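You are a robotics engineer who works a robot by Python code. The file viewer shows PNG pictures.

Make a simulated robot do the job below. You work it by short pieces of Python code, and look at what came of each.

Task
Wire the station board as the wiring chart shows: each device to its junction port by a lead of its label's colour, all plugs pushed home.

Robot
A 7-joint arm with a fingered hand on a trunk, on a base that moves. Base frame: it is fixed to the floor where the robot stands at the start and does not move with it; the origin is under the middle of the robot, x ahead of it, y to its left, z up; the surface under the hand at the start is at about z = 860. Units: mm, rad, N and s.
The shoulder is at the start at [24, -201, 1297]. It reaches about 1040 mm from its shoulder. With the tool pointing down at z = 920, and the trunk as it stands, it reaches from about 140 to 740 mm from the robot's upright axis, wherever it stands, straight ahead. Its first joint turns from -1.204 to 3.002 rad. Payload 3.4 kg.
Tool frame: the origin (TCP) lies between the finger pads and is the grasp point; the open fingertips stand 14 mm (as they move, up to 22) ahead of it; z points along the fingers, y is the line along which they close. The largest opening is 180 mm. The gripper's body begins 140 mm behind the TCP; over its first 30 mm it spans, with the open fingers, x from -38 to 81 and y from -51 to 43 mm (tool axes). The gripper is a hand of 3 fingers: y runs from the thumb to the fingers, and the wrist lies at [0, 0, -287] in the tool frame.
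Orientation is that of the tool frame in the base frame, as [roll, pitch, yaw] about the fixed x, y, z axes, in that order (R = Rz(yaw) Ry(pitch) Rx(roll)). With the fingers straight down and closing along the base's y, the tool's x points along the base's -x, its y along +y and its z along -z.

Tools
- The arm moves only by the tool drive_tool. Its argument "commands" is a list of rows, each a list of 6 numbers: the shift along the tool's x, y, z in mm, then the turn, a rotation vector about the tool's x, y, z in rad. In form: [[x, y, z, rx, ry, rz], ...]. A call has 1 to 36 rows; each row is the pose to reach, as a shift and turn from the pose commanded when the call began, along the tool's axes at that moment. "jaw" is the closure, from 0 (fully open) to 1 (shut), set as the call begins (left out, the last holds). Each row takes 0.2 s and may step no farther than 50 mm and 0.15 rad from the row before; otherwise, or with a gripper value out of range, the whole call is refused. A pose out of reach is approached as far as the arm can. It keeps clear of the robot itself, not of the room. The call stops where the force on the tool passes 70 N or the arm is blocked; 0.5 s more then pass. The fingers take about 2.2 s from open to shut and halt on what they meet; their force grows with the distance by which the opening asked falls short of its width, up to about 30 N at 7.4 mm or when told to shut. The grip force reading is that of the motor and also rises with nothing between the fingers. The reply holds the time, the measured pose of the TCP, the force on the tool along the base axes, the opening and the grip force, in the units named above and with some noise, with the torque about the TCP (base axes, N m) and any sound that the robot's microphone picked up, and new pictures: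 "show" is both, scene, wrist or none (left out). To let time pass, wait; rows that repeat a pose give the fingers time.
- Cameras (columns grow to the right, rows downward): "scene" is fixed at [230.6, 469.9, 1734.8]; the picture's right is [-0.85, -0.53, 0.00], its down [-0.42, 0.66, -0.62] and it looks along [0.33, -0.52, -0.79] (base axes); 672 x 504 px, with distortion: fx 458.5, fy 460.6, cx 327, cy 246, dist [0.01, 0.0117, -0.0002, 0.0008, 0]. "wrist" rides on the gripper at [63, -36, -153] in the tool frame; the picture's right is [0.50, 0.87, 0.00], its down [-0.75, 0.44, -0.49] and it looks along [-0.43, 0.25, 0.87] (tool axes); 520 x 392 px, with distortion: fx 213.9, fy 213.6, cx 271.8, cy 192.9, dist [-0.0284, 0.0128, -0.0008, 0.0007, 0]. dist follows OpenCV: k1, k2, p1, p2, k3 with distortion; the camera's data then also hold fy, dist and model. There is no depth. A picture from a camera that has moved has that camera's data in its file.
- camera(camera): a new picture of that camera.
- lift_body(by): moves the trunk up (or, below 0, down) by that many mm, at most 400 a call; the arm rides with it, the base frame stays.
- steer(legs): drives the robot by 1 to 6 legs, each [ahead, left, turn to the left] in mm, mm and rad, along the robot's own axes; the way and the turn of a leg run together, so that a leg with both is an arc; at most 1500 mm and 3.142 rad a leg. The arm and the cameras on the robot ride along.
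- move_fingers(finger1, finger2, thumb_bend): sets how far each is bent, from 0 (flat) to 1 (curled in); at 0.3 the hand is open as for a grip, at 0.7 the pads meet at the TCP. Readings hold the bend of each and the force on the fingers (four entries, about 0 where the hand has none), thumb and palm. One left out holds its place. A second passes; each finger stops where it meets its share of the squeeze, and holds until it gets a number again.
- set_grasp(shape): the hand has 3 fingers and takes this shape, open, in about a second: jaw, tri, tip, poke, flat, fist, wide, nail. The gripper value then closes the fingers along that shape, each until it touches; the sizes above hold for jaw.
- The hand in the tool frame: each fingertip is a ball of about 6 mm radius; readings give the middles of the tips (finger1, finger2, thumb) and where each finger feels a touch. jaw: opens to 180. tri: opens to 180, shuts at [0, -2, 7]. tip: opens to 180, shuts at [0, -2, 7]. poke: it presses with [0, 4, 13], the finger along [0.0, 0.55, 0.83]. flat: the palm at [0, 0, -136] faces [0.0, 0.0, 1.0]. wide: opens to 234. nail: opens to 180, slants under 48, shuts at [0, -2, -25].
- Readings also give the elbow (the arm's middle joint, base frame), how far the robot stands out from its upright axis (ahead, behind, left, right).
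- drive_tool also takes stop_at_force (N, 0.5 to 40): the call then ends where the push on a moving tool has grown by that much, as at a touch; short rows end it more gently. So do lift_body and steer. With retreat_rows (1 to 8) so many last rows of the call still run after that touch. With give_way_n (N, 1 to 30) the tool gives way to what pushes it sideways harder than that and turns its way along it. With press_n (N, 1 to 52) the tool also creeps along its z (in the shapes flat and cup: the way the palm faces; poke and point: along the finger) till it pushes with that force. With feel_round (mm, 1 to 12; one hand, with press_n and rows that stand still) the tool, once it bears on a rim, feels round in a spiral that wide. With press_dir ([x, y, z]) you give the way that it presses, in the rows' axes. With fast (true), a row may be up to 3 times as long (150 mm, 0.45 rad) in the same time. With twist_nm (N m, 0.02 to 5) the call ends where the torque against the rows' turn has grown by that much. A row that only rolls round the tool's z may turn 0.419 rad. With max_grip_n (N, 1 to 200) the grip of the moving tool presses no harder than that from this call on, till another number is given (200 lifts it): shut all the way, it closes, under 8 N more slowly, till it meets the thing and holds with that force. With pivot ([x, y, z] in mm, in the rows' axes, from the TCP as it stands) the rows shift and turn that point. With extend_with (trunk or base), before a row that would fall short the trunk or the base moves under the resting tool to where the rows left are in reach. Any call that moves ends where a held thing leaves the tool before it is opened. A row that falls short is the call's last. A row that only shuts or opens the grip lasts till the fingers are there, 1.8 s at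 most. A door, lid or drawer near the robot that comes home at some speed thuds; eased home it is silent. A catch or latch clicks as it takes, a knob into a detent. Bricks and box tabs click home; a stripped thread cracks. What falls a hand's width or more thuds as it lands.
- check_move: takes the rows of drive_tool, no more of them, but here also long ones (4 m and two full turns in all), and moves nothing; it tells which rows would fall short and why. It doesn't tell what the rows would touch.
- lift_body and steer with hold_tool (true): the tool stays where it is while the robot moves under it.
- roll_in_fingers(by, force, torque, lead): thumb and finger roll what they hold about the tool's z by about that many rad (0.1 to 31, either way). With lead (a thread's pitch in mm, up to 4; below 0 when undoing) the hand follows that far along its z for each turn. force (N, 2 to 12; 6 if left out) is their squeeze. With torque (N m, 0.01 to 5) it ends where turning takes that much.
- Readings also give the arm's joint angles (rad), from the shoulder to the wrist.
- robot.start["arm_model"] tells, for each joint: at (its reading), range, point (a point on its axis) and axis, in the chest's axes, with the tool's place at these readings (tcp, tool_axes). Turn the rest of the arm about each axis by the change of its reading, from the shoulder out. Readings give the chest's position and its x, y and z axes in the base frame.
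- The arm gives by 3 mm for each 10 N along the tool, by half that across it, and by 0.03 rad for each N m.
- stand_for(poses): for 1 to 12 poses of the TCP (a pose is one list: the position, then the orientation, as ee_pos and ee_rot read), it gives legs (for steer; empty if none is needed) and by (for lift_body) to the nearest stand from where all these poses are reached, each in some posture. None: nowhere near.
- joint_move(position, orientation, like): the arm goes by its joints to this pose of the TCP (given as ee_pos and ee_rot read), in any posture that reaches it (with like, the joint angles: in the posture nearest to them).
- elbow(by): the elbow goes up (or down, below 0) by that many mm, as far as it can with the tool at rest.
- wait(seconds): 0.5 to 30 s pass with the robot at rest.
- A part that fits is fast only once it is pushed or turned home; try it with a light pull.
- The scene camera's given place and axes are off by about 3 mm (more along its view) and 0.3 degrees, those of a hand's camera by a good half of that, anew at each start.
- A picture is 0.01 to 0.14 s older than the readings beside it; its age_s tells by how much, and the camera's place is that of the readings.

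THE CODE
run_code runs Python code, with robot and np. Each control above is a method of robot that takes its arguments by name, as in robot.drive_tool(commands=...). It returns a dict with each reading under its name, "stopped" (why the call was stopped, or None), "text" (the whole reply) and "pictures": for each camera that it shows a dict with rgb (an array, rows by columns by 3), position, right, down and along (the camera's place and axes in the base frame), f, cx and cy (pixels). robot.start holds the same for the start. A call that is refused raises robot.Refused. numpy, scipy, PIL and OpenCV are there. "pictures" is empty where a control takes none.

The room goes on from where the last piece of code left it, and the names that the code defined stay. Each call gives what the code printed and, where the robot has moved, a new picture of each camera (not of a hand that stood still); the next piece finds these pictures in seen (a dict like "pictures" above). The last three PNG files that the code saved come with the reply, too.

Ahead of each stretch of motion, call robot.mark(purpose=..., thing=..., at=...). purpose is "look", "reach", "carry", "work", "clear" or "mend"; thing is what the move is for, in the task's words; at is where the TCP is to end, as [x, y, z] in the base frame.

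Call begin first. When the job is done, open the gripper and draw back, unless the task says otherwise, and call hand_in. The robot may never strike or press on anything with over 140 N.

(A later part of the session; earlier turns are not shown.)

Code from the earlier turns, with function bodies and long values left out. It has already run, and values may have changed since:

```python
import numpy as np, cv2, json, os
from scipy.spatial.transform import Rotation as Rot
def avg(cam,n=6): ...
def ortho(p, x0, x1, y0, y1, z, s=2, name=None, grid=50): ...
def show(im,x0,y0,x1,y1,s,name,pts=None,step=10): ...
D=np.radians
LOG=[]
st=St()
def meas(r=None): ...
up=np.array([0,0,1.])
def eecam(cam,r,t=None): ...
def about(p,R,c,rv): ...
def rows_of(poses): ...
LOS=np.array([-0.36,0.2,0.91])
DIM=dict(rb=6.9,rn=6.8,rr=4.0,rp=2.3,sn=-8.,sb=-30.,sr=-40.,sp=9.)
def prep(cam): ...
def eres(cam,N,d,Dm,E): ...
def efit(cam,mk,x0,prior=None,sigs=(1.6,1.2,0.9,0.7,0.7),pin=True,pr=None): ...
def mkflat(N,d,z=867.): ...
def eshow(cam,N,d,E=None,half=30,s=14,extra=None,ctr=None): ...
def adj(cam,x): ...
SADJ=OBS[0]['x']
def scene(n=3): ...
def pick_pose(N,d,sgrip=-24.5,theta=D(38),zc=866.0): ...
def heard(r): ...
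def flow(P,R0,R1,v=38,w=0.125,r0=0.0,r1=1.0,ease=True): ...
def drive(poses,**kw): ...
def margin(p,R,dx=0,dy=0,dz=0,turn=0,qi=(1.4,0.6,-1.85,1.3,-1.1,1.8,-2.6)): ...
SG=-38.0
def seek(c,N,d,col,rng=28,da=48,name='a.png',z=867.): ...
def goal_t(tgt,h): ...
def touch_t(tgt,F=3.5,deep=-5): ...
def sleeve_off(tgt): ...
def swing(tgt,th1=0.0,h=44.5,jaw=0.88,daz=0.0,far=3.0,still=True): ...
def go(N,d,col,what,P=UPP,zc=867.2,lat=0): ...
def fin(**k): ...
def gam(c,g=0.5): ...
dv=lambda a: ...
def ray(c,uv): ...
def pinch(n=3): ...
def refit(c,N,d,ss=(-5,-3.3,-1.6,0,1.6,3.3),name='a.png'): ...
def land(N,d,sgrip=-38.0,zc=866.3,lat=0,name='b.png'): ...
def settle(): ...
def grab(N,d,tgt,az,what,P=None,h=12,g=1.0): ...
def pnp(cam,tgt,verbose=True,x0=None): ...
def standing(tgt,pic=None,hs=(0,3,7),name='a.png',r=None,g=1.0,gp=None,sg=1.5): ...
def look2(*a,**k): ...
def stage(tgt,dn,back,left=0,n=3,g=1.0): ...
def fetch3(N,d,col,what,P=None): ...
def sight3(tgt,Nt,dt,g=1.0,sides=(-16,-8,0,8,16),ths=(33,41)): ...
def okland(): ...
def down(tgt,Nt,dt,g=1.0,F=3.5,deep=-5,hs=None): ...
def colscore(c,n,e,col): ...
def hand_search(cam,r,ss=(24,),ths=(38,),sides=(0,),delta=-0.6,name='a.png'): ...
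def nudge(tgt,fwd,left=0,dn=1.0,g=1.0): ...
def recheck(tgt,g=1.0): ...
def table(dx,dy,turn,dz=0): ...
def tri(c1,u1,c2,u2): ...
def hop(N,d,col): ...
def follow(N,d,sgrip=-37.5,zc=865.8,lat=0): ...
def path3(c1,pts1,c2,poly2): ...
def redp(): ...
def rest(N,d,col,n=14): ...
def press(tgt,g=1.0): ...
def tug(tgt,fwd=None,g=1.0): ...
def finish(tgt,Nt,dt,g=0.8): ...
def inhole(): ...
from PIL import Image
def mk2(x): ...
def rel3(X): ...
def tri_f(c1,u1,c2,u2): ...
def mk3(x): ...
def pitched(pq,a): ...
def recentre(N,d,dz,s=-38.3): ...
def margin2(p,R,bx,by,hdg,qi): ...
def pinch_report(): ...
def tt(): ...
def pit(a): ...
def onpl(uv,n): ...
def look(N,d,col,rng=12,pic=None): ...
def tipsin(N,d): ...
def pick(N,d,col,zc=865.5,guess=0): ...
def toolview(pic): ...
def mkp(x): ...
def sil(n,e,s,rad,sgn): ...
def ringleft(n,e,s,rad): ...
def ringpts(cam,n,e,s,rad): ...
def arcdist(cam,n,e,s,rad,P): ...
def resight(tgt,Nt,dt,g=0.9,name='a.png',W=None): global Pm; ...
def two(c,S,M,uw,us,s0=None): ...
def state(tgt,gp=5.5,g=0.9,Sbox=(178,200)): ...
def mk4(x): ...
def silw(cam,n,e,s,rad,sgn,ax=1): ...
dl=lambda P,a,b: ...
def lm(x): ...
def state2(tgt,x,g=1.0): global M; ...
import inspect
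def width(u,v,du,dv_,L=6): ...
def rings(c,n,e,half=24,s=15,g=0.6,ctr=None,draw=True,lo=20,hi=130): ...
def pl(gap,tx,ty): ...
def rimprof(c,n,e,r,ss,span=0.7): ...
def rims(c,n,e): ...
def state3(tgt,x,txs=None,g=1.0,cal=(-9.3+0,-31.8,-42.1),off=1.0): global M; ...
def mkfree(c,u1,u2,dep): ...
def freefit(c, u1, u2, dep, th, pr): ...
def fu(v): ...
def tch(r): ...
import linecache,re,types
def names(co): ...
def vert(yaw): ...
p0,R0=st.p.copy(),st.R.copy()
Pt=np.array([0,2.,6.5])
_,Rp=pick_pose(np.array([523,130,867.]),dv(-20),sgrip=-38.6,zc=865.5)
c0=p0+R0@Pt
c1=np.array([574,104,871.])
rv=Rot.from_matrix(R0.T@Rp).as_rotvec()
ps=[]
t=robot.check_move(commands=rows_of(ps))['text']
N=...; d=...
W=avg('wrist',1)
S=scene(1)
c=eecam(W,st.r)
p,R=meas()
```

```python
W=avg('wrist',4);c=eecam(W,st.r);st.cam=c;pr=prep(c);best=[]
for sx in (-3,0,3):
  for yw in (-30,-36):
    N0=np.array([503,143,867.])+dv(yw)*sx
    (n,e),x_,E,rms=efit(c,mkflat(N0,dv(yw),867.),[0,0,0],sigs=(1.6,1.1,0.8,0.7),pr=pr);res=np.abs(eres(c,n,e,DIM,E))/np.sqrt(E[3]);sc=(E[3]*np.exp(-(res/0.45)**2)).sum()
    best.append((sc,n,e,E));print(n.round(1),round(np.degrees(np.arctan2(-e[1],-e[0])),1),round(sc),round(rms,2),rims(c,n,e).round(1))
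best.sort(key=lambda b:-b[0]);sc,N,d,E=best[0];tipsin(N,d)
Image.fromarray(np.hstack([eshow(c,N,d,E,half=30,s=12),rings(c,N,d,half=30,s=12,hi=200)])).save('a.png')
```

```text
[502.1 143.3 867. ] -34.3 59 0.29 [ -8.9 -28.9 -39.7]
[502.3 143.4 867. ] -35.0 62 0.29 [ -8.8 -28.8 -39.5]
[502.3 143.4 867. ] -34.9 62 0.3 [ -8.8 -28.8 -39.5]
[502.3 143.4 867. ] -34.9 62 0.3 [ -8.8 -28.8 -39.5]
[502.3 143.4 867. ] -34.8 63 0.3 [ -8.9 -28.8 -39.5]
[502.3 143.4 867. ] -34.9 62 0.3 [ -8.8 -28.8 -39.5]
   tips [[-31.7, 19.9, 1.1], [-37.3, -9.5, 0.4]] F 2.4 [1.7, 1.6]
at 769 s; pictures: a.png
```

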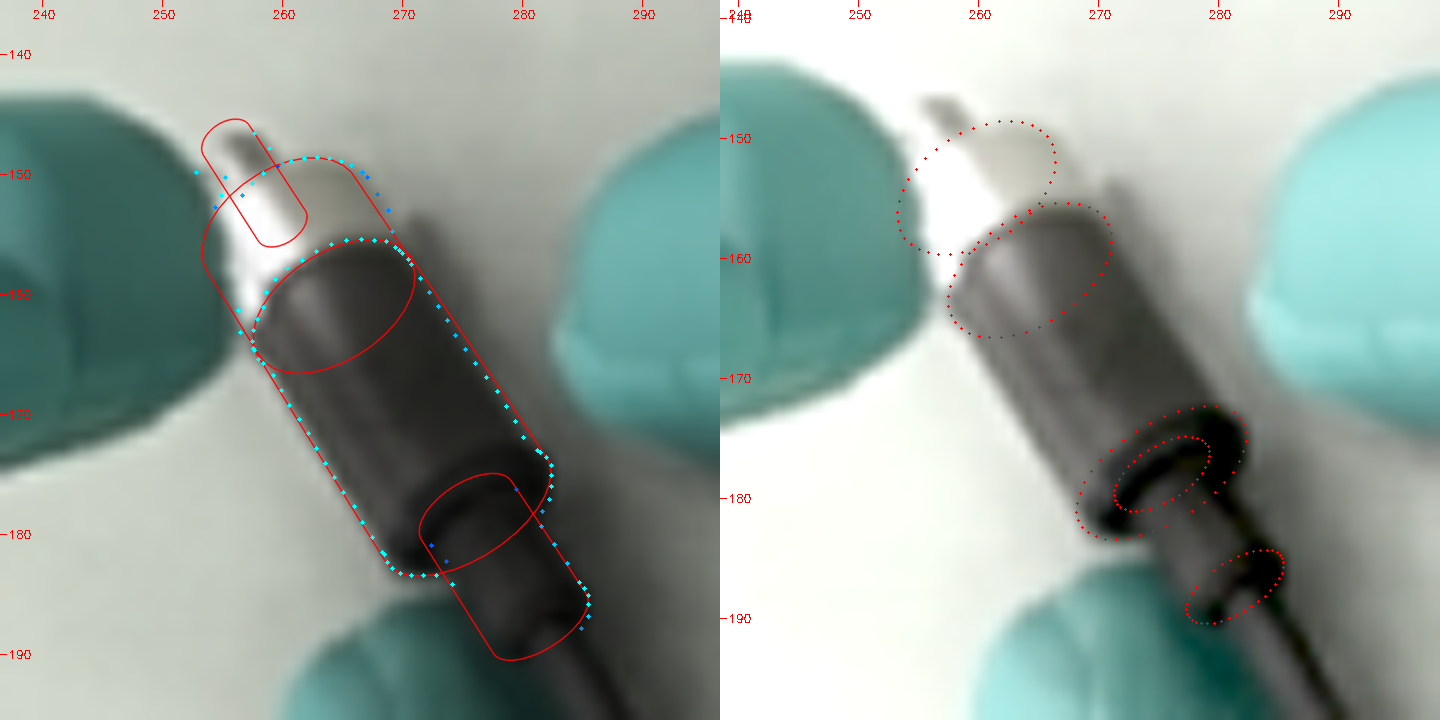

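```python
p,R=meas();print(p,st.p,R.round(2),st.r['fingertips'],st.r['finger forces'])
for r_ in LOG:
    if 'ee_pos' in r_ and r_['ee_pos'][2]<880 and min(r_['finger forces'][:2])>3.0 and r_['time']>380:
        p_,R_=meas(r_);print(r_['time'],r_['ee_pos'][2],(np.array(r_['fingertips'][:2])@R_.T+p_)[:,2].round(1),r_['finger forces'][:2],r_['fingertips'][:2])
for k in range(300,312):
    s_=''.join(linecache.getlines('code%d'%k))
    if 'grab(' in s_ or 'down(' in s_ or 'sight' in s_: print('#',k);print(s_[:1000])
```

```text
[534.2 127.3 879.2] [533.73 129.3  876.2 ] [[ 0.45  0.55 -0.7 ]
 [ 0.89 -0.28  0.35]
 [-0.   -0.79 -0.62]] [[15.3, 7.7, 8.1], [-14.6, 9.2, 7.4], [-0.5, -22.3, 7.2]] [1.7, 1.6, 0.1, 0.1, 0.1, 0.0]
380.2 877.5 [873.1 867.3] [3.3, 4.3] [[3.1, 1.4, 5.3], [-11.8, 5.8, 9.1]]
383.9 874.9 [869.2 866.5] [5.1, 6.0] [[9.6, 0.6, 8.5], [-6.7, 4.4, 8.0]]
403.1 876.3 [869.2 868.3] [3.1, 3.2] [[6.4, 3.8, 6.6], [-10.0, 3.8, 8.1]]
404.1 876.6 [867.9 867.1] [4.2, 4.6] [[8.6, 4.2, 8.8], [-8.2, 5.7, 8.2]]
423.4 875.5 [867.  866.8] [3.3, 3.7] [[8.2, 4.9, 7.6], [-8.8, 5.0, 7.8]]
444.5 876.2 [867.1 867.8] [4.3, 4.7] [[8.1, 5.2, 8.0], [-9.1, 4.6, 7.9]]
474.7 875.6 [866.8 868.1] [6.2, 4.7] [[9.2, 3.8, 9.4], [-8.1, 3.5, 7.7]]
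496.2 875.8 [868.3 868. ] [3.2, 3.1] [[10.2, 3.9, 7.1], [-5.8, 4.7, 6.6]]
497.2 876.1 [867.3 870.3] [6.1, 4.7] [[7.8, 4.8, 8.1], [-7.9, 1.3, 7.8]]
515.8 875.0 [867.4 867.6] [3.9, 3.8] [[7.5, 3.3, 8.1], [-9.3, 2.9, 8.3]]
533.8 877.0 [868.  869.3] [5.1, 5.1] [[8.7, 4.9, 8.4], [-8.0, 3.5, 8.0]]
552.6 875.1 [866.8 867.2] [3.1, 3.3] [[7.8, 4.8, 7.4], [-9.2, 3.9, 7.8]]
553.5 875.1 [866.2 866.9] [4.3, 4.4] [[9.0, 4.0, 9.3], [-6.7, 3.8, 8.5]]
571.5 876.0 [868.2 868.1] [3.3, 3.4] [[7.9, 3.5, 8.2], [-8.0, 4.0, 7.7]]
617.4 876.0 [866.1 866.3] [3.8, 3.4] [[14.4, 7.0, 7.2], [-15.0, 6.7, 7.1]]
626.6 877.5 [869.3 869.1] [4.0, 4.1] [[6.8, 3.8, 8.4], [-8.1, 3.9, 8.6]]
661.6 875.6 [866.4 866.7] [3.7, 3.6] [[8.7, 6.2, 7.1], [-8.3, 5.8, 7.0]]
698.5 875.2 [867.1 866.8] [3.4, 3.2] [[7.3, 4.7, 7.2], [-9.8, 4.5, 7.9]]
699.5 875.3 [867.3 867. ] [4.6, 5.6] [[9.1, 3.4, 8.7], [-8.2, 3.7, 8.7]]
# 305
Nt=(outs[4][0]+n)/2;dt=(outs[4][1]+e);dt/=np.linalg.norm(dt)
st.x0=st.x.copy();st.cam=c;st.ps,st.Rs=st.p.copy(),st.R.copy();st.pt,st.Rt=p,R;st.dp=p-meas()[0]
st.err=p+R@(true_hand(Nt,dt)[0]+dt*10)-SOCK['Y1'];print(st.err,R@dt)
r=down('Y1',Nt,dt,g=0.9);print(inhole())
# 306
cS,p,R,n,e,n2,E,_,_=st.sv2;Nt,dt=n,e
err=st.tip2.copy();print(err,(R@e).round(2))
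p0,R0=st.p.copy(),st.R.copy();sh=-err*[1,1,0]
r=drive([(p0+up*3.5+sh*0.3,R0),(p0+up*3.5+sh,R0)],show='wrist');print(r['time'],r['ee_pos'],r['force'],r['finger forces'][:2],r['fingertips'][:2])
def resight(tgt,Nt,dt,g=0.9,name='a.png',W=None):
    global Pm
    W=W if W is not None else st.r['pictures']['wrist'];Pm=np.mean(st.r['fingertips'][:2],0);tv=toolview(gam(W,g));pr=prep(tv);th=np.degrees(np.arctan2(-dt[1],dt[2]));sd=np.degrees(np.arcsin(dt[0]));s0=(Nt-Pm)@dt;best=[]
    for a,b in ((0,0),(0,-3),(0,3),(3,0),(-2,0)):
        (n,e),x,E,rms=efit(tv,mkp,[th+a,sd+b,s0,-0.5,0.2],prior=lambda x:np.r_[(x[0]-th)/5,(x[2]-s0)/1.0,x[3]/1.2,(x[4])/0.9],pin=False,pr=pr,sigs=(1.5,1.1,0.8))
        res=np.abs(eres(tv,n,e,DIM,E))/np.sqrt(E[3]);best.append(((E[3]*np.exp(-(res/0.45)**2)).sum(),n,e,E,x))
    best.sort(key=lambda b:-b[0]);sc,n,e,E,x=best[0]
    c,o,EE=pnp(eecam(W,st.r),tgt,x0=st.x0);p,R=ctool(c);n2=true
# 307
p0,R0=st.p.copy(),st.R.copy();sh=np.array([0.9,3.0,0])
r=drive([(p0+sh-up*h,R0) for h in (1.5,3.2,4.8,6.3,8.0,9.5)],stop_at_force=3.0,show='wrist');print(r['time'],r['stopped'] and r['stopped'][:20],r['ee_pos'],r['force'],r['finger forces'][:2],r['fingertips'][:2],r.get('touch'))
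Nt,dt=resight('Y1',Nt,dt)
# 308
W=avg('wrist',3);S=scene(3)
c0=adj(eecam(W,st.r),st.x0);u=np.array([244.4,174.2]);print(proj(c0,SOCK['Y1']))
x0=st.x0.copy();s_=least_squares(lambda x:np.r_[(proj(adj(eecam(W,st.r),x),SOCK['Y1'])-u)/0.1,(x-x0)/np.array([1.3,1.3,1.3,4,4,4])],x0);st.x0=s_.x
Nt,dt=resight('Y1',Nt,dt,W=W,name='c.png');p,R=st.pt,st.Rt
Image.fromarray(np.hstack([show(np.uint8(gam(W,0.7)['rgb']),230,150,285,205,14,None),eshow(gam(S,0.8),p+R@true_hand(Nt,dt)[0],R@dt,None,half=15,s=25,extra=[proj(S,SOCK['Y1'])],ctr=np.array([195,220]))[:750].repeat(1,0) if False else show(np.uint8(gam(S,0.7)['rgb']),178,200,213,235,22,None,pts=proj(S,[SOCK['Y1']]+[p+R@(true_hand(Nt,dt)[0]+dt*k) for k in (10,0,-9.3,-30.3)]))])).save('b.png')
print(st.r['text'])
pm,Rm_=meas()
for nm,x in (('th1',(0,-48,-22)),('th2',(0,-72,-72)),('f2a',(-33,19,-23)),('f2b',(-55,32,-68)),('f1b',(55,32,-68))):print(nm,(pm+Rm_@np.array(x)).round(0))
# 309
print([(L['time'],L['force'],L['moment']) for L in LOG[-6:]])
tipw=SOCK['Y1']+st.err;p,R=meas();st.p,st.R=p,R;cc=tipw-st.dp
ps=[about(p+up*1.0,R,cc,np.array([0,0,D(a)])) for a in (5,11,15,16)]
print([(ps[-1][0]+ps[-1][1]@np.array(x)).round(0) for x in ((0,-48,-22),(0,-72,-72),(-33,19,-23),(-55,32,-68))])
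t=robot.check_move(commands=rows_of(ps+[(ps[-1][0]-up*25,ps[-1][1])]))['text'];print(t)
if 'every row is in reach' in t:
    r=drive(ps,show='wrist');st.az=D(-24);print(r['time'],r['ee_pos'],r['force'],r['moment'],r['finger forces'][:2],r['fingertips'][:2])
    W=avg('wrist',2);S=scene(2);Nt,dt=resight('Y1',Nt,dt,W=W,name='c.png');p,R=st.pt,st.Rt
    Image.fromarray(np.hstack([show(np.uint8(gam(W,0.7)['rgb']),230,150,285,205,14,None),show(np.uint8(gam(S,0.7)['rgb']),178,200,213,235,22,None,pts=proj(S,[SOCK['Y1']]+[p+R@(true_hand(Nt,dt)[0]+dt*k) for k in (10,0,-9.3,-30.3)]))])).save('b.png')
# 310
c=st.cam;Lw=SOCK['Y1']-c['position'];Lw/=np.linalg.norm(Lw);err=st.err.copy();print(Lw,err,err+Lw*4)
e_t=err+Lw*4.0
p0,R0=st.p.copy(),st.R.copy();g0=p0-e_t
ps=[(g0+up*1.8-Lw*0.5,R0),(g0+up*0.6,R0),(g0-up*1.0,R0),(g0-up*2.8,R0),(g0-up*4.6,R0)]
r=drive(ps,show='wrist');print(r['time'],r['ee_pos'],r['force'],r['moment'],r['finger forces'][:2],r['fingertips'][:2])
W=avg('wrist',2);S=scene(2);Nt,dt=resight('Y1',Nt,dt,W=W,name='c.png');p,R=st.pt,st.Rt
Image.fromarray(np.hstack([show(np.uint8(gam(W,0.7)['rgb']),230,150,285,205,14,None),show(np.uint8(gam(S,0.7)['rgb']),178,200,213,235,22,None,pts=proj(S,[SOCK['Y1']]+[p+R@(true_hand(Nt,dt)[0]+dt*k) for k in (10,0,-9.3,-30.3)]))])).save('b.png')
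at 769 s; pictures: none, as the robot has not moved
```

```python
print([margin(*pick_pose(np.array([578,102,867.]),dv(y_),sgrip=-38.6,zc=865.5))[:3] for y_ in (-20,-35,-50,-65)])
S=scene(2);NB,dB=seek(S,np.array([459,193,867.]),dv(2),'k',rng=8,da=10,name=None)
p0,R0=meas();st.p,st.R=p0,R0
pp,Rp=pick_pose(NB+dB*6,dB,sgrip=SG,zc=867.2);pre=pp-Rp@LOS*26+up*4
sw=[(np.array(w,float),R0) for w in ((543,121,876.5),(564,100,875),(590,74,874.8),(614,50,874.8),(628,36,875.5))]
ps=sw+flow([sw[-1][0],sw[-1][0]+[6,6,50],pre+[50,-40,40],pre],R0,Rp,v=44,w=0.14,r0=0.1,r1=0.95)
t=robot.check_move(commands=rows_of(ps+[(pp,Rp)]))['text'];print(t,len(ps))
if 'every row is in reach' in t:
    robot.mark(purpose='mend',thing='black lead: draw this end toward the board for slack',at=[628.,36.,876.])
    r=drive(ps[:6]);print(r['time'],r['stopped'],r['ee_pos'],r['force'],r['finger forces'][:2])
    robot.mark(purpose='reach',thing='black plug for Y1',at=[float(v) for v in pp])
    r=drive(ps[6:],show='wrist');print('hover',r['time'],r['stopped'],r['ee_pos'],r['fingertips'])
    c=eecam(r['pictures']['wrist'],r);st.cam=c;N,d=seek(c,NB+dB*6,dB,'k',rng=16,da=15,name=None);Wh=r['pictures']['wrist']
    if st.rms<0.6 and st.nE>40:
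        N,d,ok=pick(N,d,'k')
    W=avg('wrist',1);Image.fromarray(np.hstack([eshow(c,N,d,None,half=40,s=9),show(np.uint8(gam(W,0.7)['rgb']),230,130,310,210,9,None)])).save('a.png')
    Image.fromarray(ortho(scene(1),400,900,-100,350,866,s=2)).save('b.png')
```

```text
[(0.32, 6, 0.0), (0.38, 6, 0.0), (0.61, 6, 0.0), (0.8, 3, 0.0)]
plug [458.6 192.  867. ] yaw 2.5 match 36 rms 0.28 n=146 moved [-0.4 -1. ]
every row is in reach
fingertips at the last pose, as now bent (base frame): [[490.0, 209.0, 864.0], [493.0, 179.0, 864.0], [473.0, 193.0, 888.0]] 13
771.1 stopped in row 6: the held thing left the tool; the commanded pose is now the measured one [625.1, 42.5, 888.0] [-0.6, 0.3, 0.4] [0.0, 0.0]
hover 773.1 None [506.2, 203.3, 899.6] [[15.3, 7.7, 8.1], [-14.2, 8.9, 8.3], [-0.5, -22.3, 7.2]]
plug [457.8 190.3 867. ] yaw 2.3 match 27 rms 0.34 n=115 moved [ 5.3 -1.4]
plug [457.8 190.3 867. ] yaw 2.0 match 27 rms 0.32 n=115 moved [-0.1  0. ]
plug [457.7 190.4 867. ] yaw 1.9 match 30 rms 0.30 n=116 moved [-0.1  0.1]
at rest
landed 775.9
plug [455.  189.4 867. ] yaw 1.5 match 29 rms 0.27 n=68 moved [-2.7 -1.1]
   tips [[-43.6, 14.7, -1.1], [-44.1, -15.2, 0.1]] F 2.0 [1.1, 0.8]
adjusted 777.4 [-5.6  0.1  0. ] -1.0499999999999998
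plug [449.2 190.5 867. ] yaw 1.9 match 26 rms 0.31 n=62 moved [-5.8  1.1]
   tips [[-42.4, 15.4, -0.3], [-41.5, -14.8, 0.3]] F 1.8 [1.5, 0.7]
NOT PLACED
at 779 s; pictures: scene, wrist, a.png, b.png
```

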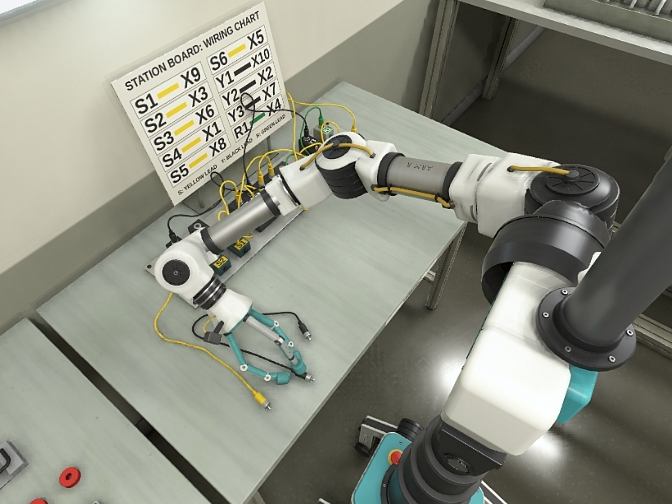

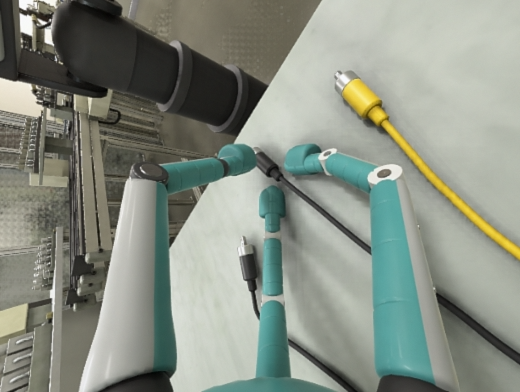

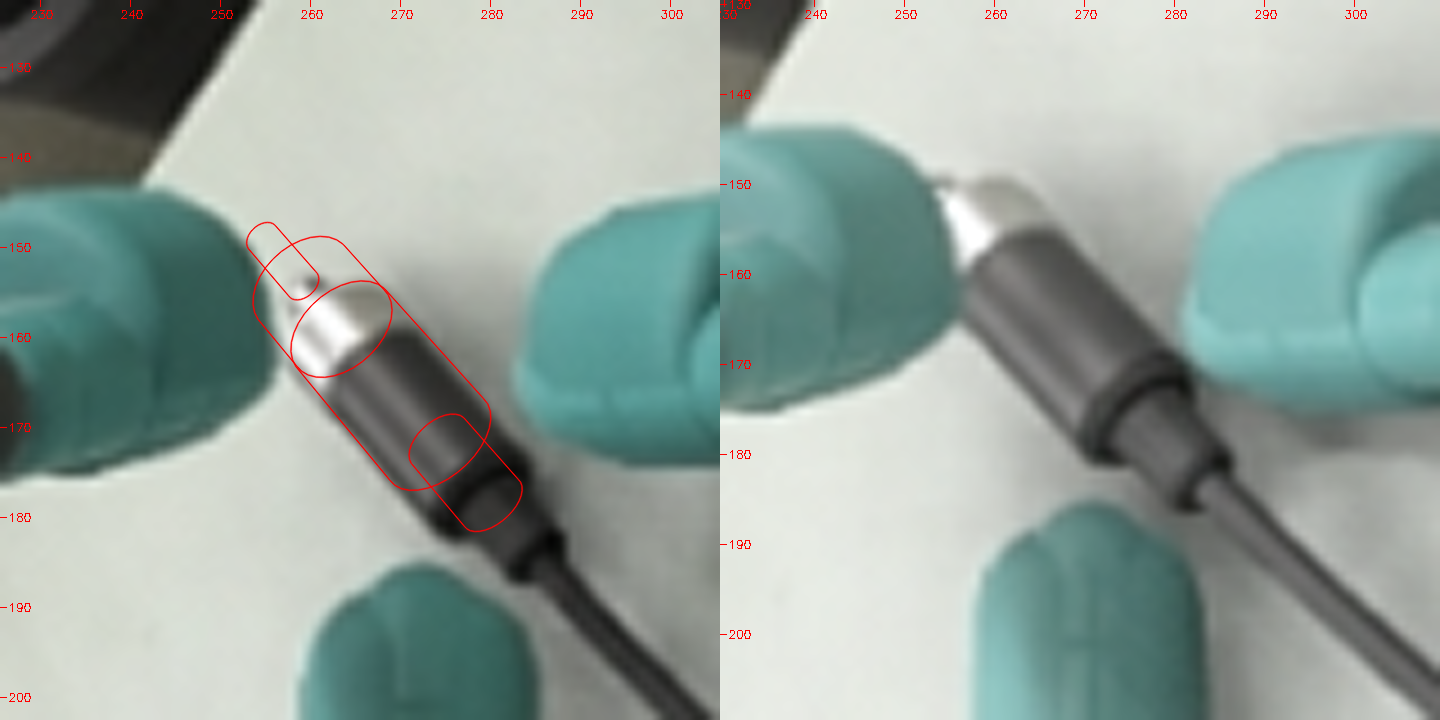

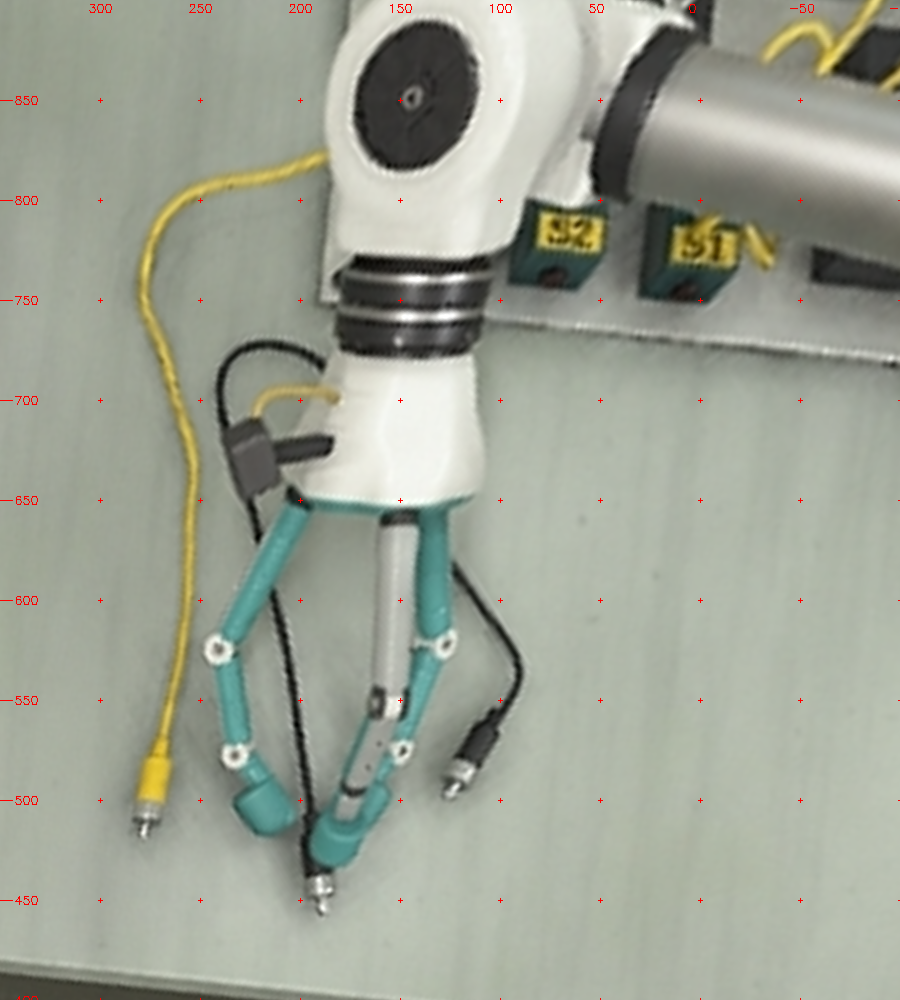

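```python
def flatfit(c,N0,d0,ss=(-6,-3,0,3,6),ys=(0,),z=867.):
    pr=prep(c);best=[];a0=np.degrees(np.arctan2(-d0[1],-d0[0]))
    for sx in ss:
      for yw in ys:
        (n,e),x_,E,rms=efit(c,mkflat(N0+d0*sx,dv(a0+yw),z),[0,0,0],sigs=(1.6,1.1,0.8),pr=pr);res=np.abs(eres(c,n,e,DIM,E))/np.sqrt(E[3]);best.append(((E[3]*np.exp(-(res/0.45)**2)).sum(),n,e,E))
    best.sort(key=lambda b:-b[0]);print('   ',[(round(b[0]),b[1][:2].round(1).tolist()) for b in best],'yaw %.1f'%np.degrees(np.arctan2(-best[0][2][1],-best[0][2][0])));st.E=best[0][3];return best[0][1:3]
W=avg('wrist',2);c=eecam(W,st.r);S=scene(2)
NB,dB=flatfit(c,np.array([454,190,867.]),dv(2));EB=st.E;tipsin(NB,dB)
NBs,_=flatfit(S,np.array([454,190,867.]),dv(2),ss=(-2,2))
NA,dA=seek(c,np.array([510,120,867.]),dv(-30),'k',rng=10,da=15,name=None);NA,dA=flatfit(c,NA,dA,ss=(-3,0,3));EA=st.E
NAs,dAs=seek(S,NA,dA,'k',rng=8,da=10,name=None)
Image.fromarray(np.hstack([eshow(c,NB,dB,EB,half=30,s=12),eshow(c,NA,dA,EA,half=30,s=12)])).save('a.png')
```

```text
[(14, [456.9, 191.2]), (14, [452.1, 191.0]), (14, [453.4, 191.1]), (12, [460.6, 191.3]), (12, [448.3, 190.9])] yaw 0.6
   tips [[-34.3, 15.6, -0.3], [-34.1, -14.6, 0.3]] F 1.8 [1.5, 0.7]
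    [(22, [451.4, 189.7]), (22, [454.2, 189.3])] yaw -2.2
plug [532.6 140.9 867. ] yaw -56.1 match 4 rms 0.14 n=16 moved [22.6 20.9]
    [(6, [539.2, 141.0]), (5, [534.5, 142.1]), (2, [537.6, 143.9])] yaw -63.2
plug [567.7 106.8 867. ] yaw -49.8 match -6 rms 0.13 n=7 moved [ 28.4 -34.2]
at 782 s; pictures: a.png
```

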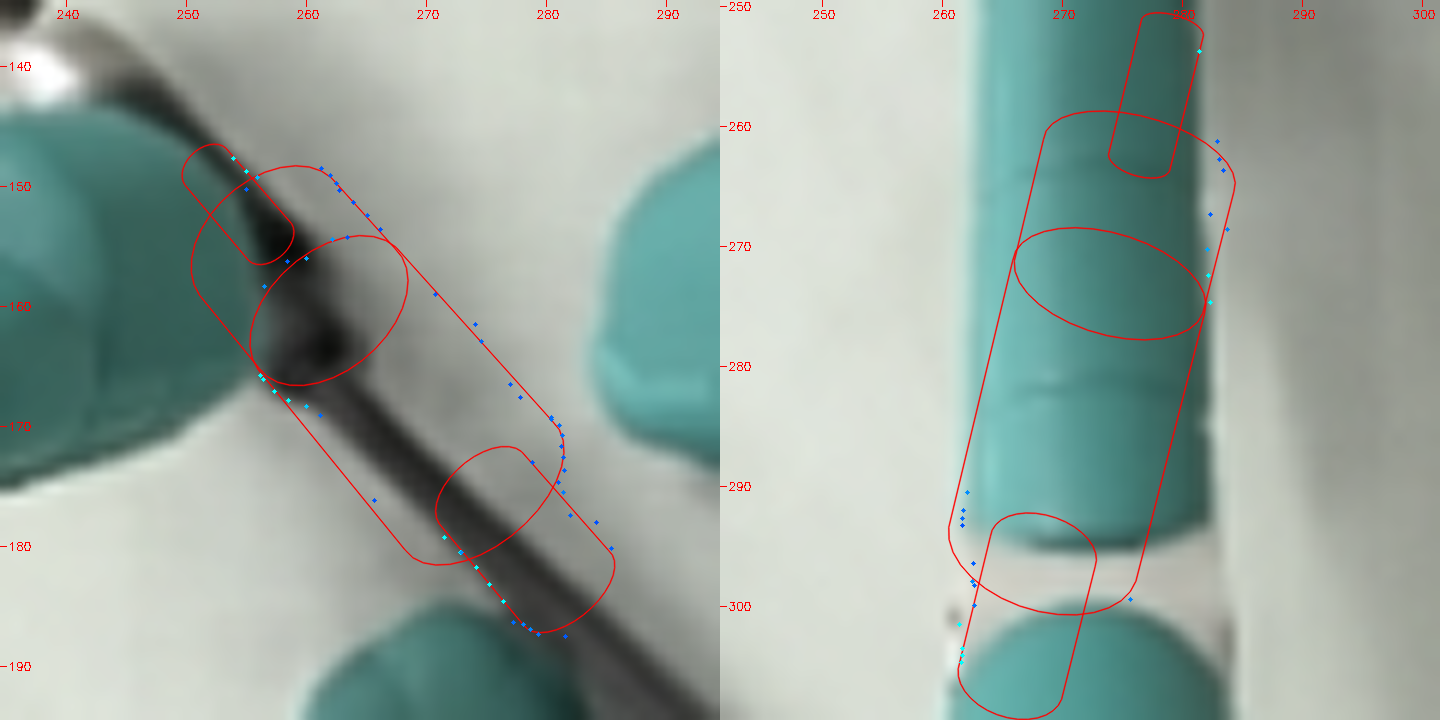

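```python
robot.mark(purpose='mend',thing='black lead: hold it back from the table edge',at=[float(v) for v in st.p-up*3.5])
r=drive([(st.p-up*3.5,st.R)],max_grip_n=14);print(r['time'],r['ee_pos'],r['force'],r['finger forces'][:2])
r=fin(finger1=0.715,finger2=0.715)
W=avg('wrist',1);S=scene(1)
Image.fromarray(show(np.uint8(gam(W,0.8)['rgb']),190,90,340,230,7,None)).save('a.png')
Image.fromarray(ortho(S,350,850,-100,350,866,s=2)).save('b.png')
```

```text
783.3 [492.7, 193.1, 875.7] [0.8, 0.7, 12.1] [4.8, 6.8]
   784.4 [0.69, 0.66, 0.63] [1.1, 3.9] [[8.8, 2.5, 6.6], [-16.1, 3.4, 5.9]] [[16.3, 11.0, 6.4], [-19.2, 8.0, 9.0], None] z [867.2 867.1] Fz 7.19
at 785 s; pictures: scene, wrist, a.png, b.png
```

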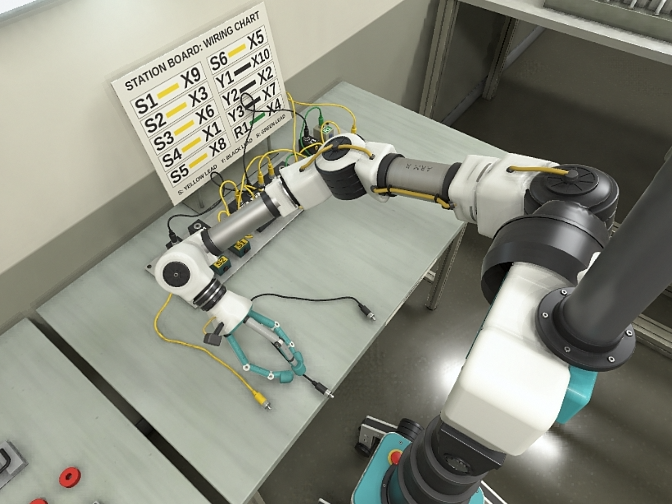

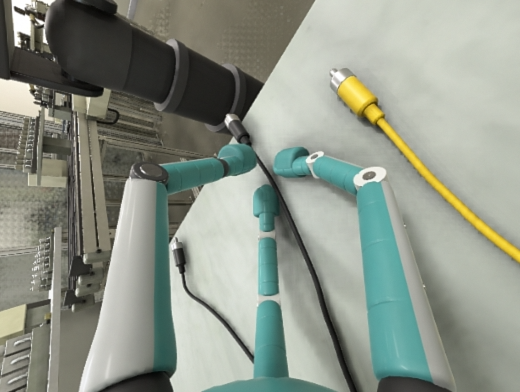

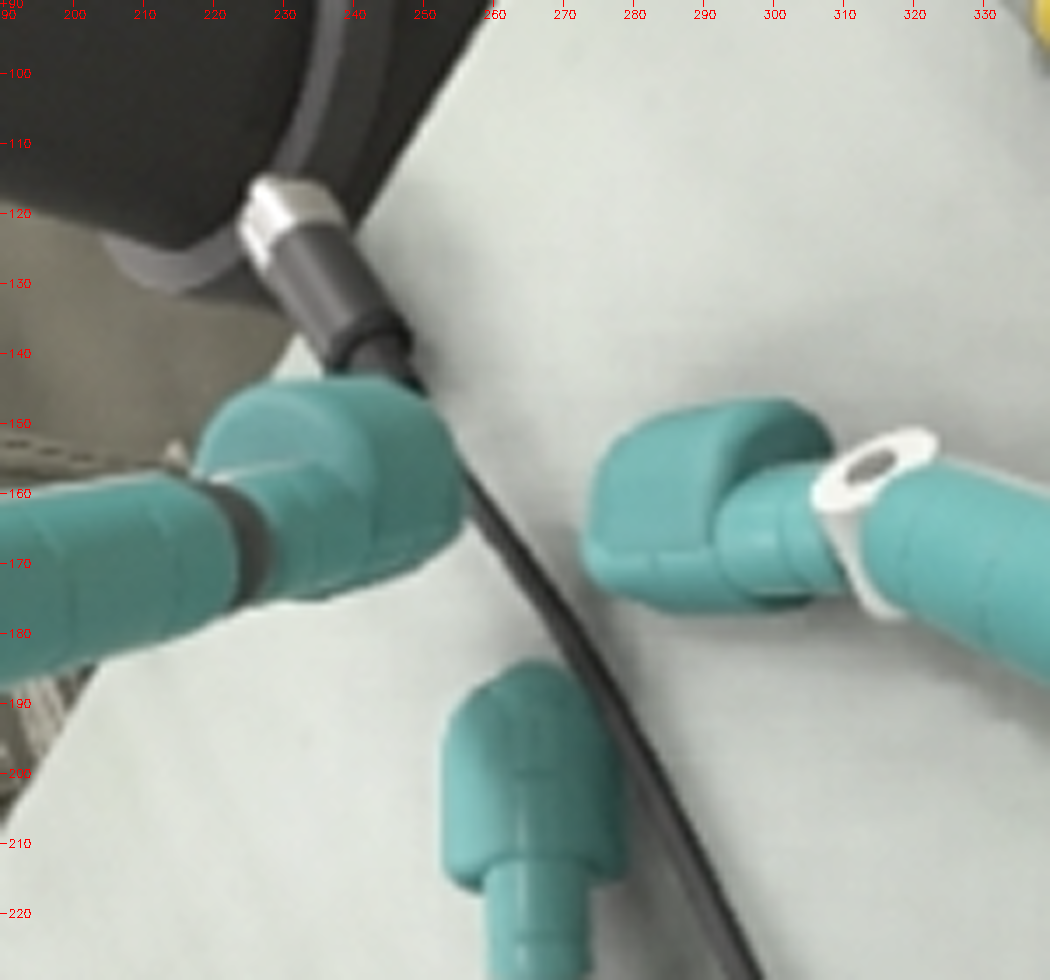

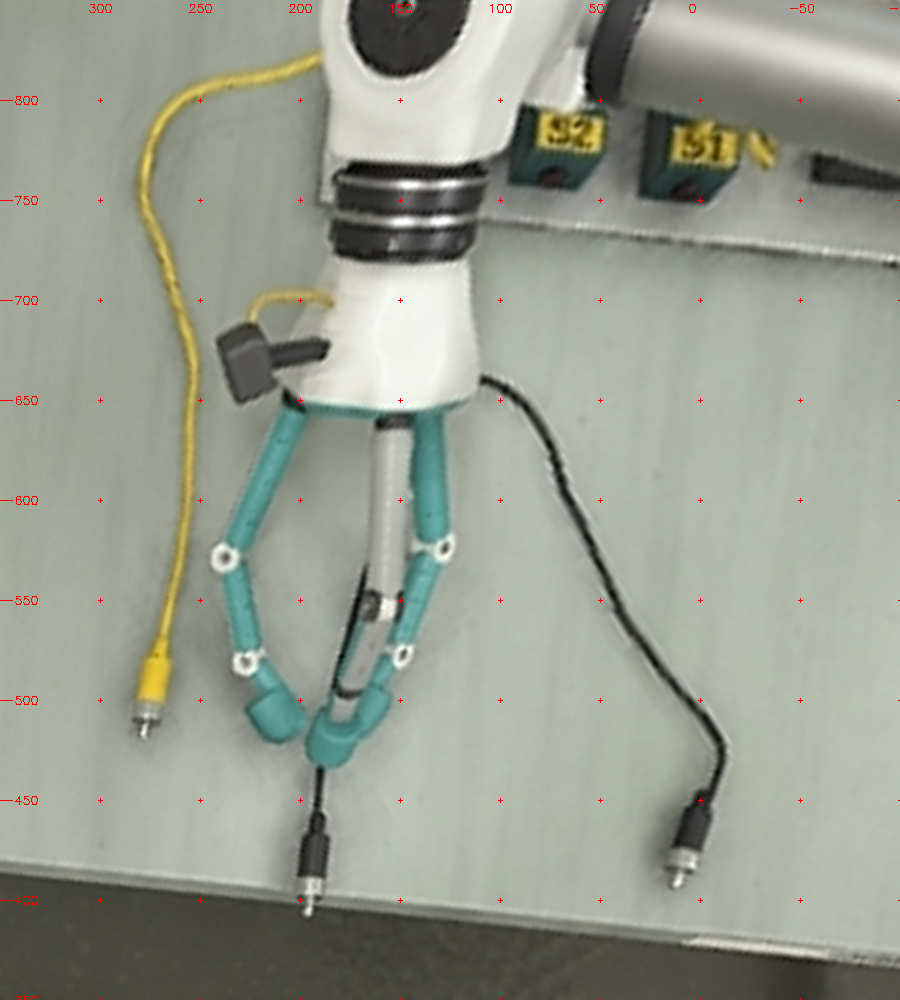

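```python
p0,R0=st.p.copy(),st.R.copy()
robot.mark(purpose='mend',thing='black lead: draw it back from the table edge',at=[float(v) for v in p0+[95,-4,1]])
ps=[(p0+np.array(w,float),R0) for w in ((0,-3,4),(0,-4,4),(0,-4,1.2),(6,-4,1.0),(24,-4,1.0),(50,-4,1.0),(76,-4,1.0),(92,-4,1.0),(95,-4,1.0))]
r=drive(ps,jaw=1.0,max_grip_n=16,show='both');print(r['time'],r['stopped'],r['ee_pos'],r['force'],r['finger forces'],r['fingertips'],r.get('touch'),heard(r))
Image.fromarray(show(np.uint8(gam(r['pictures']['wrist'],0.8)['rgb']),190,90,340,230,7,None)).save('a.png')
```

```text
787.7 None [587.5, 187.6, 874.4] [-0.8, -0.2, 5.2] [0.0, 0.0, 0.0, 0.1, 0.0, 0.0] [[3.2, 1.0, 9.7], [-3.1, 1.0, 7.6], [0.2, -5.9, 8.3]] None []
at 788 s; pictures: scene, wrist, a.png
```

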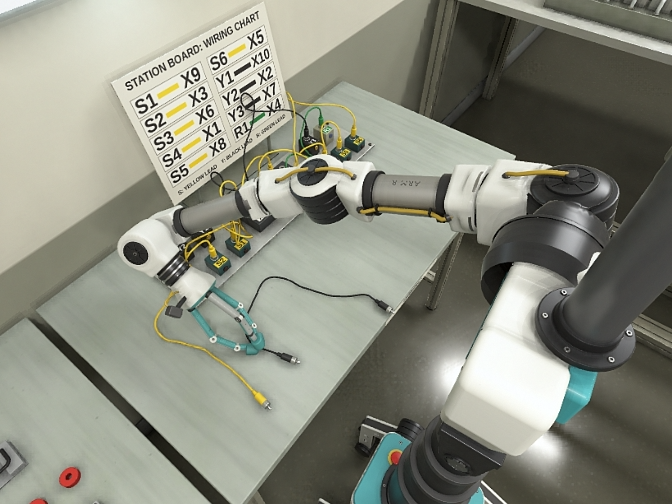

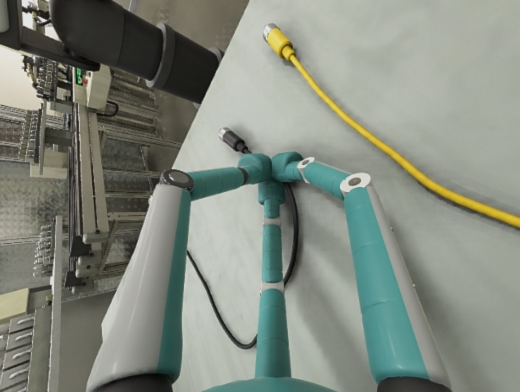

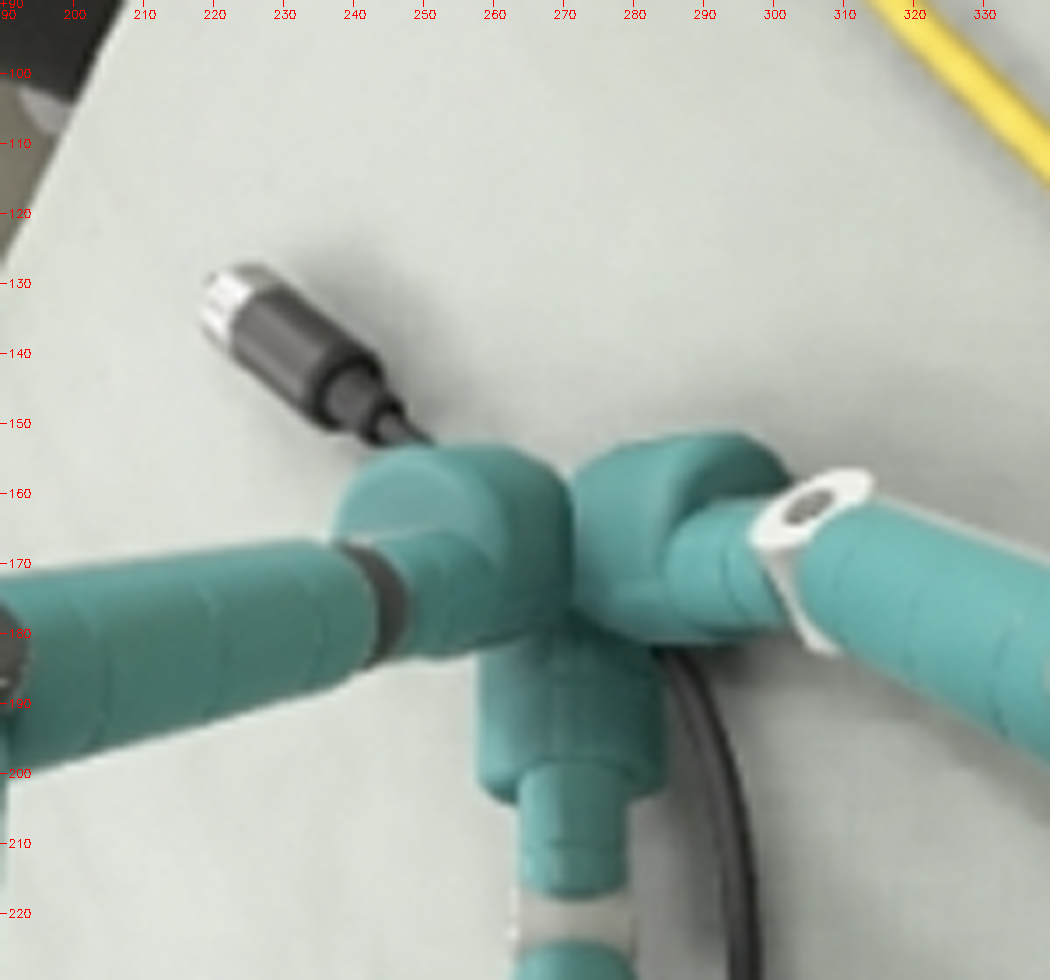

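```python
S=scene(1);Image.fromarray(ortho(S,330,850,-150,350,866,s=2)).save('b.png');S0=adj(seen['scene'],SADJ);Image.fromarray(np.hstack([ortho(q,330,480,-100,50,866,s=4) for q in (S0,S)])).save('a.png')
```

```text
at 790 s; pictures: b.png, a.png
```

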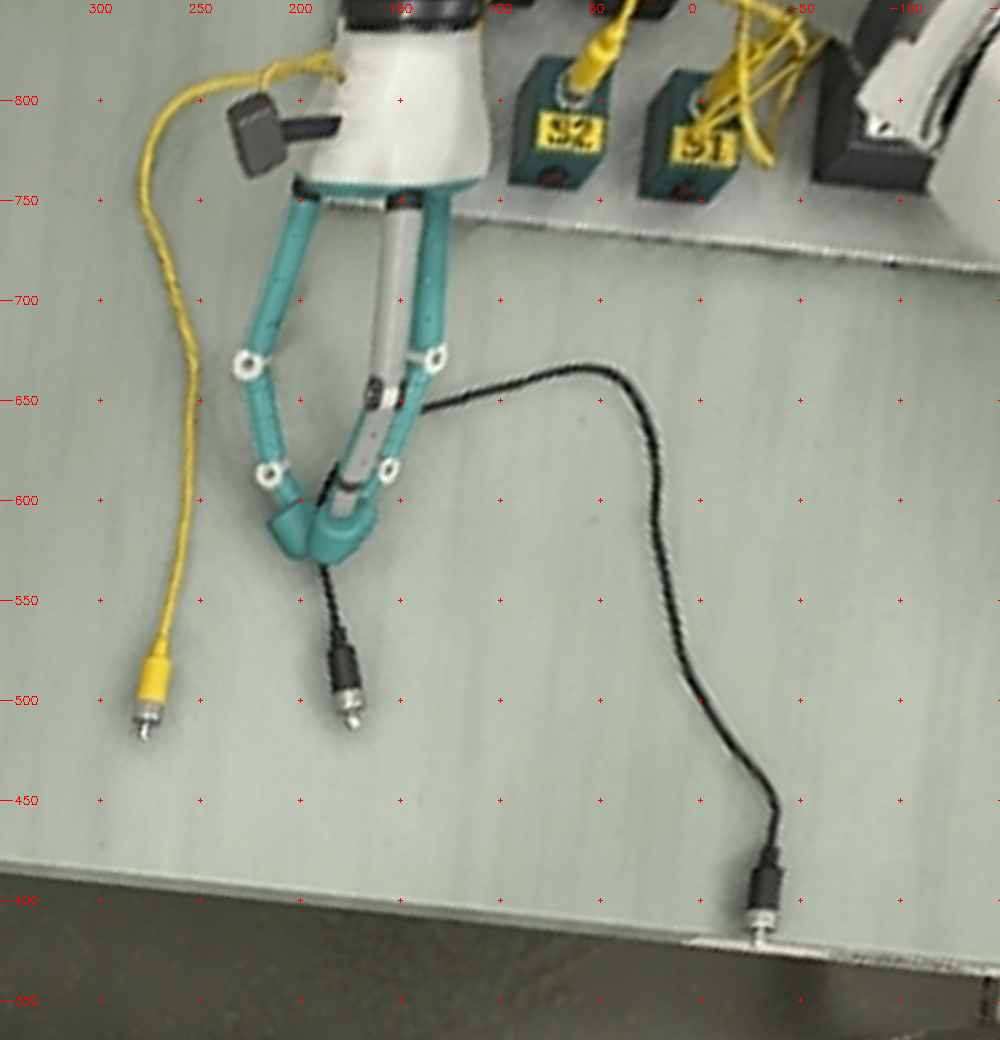

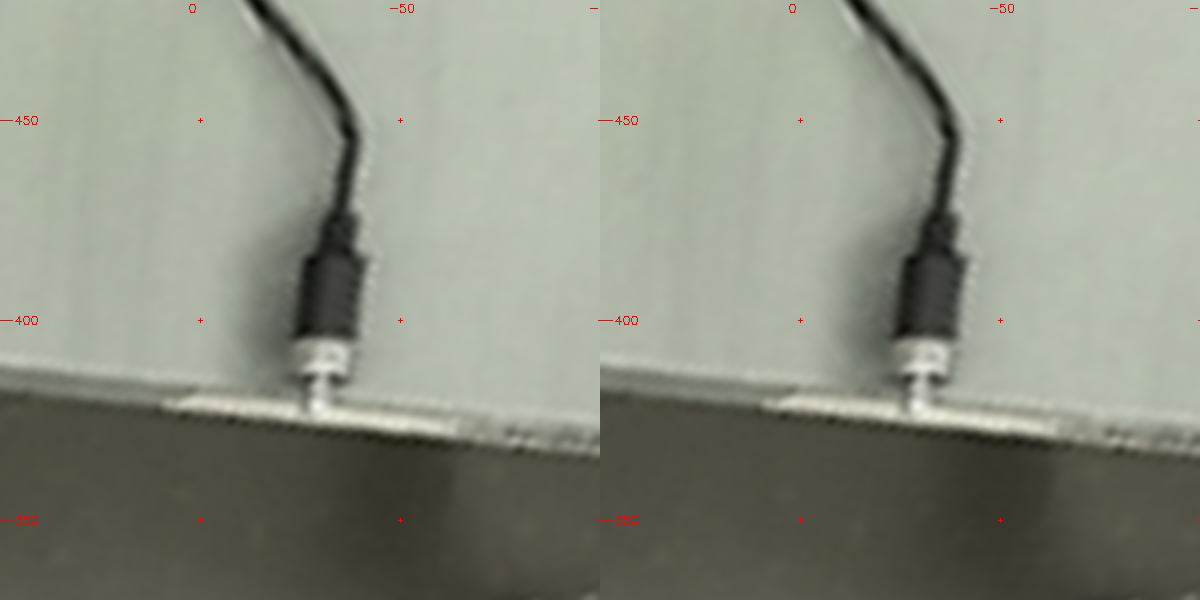

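```python
p0,R0=st.p.copy(),st.R.copy();c0=p0+R0@np.array([0,1,8.]);ps=[]
for f_,a in ((.08,0),(.3,-3),(.58,-7),(.82,-11),(.96,-13),(1,-14)):
    pq,Rq=about(p0,R0,c0,np.array([0,0,D(a)]));ps.append((pq+np.array([82,-22*f_,0])*f_,Rq))
t=robot.check_move(commands=rows_of(ps))['text'];print(t)
if 'every row is in reach' in t:
    robot.mark(purpose='mend',thing='black lead: draw it toward the board',at=[float(v) for v in ps[-1][0]])
    r=drive(ps,show='both');print(r['time'],r['stopped'],r['ee_pos'],r['force'],r['moment'],r['finger forces'],r['fingertips'],r.get('touch'),r['joint angles'])
    S=scene(1);Image.fromarray(ortho(S,330,850,-150,350,866,s=2)).save('b.png')
print([margin(*pick_pose(np.array([385,-31,867.]),dv(y_),sgrip=-38.6,zc=865.5)) for y_ in (-7,)])
```

```text
would fall short: row 4, 5, 6 (row 4: joint 3, 6 at its end (1 is at the shoulder); short by 23.0 mm and 0.07 rad; the last pose is in reach with the trunk moved by -150.0 mm; with extend_with the robot looks for a place from which the rows are in reach)
fingertips at the last pose, as now bent (base frame): [[664.0, 168.0, 867.0], [664.0, 162.0, 868.0], [660.0, 166.0, 873.0]]
[(0.35, 6, 0.0, array([ 1.35,  0.85, -1.93,  1.61, -1.07,  1.66, -2.36]), array([ 444., -316., 1200.]))]
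at 792 s; pictures: scene, wrist
```

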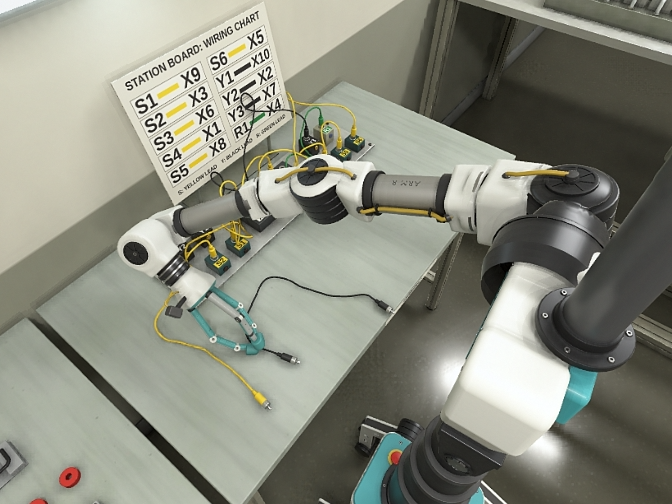

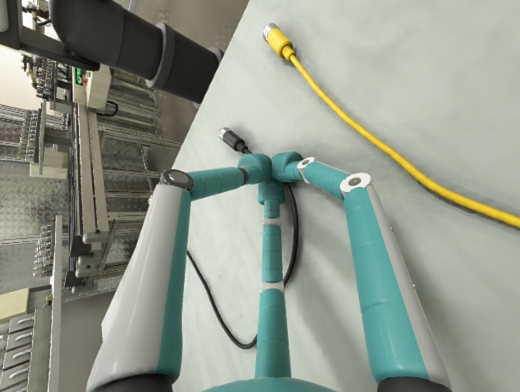

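```python
p0,R0=st.p.copy(),st.R.copy();Pt=np.array([0,1,8.]);c0=p0+R0@Pt;ps=[]
sg=1 if (R0@Rot.from_rotvec([0.3,0,0]).as_matrix())[2,2]<R0[2,2] else -1
for f_ in (.08,.3,.58,.82,.96,1):
    Rq=Rot.from_rotvec([0,0,D(-12)*f_]).as_matrix()@R0@Rot.from_rotvec([sg*D(21)*f_,0,0]).as_matrix();ps.append((c0+np.array([80,-22*f_,0])*f_-Rq@Pt,Rq))
t=robot.check_move(commands=rows_of(ps))['text'];print(t)
if 'every row is in reach' in t:
    robot.mark(purpose='mend',thing='black lead: draw it toward the board',at=[float(v) for v in ps[-1][0]])
    r=drive(ps,show='both');print(r['time'],r['stopped'],r['ee_pos'],r['force'],r['moment'],r['finger forces'],r['fingertips'],r.get('touch'),r['joint angles'])
    S=scene(1);Image.fromarray(ortho(S,330,850,-150,350,866,s=2)).save('b.png')
```

```text
every row is in reach
fingertips at the last pose, as now bent (base frame): [[662.0, 168.0, 867.0], [662.0, 162.0, 868.0], [656.0, 166.0, 871.0]]
795.9 None [663.7, 165.9, 876.5] [-2.7, 0.4, 4.5] [0.02, 0.06, -0.02] [0.1, 0.0, 0.0, 0.0, 0.0, 0.0] [[1.8, 0.3, 8.6], [-3.1, 1.0, 7.6], [0.2, -5.9, 8.3]] None [1.435, 0.195, -1.824, 0.878, -1.112, 1.625, -2.335]
at 796 s; pictures: scene, wrist, b.png
```

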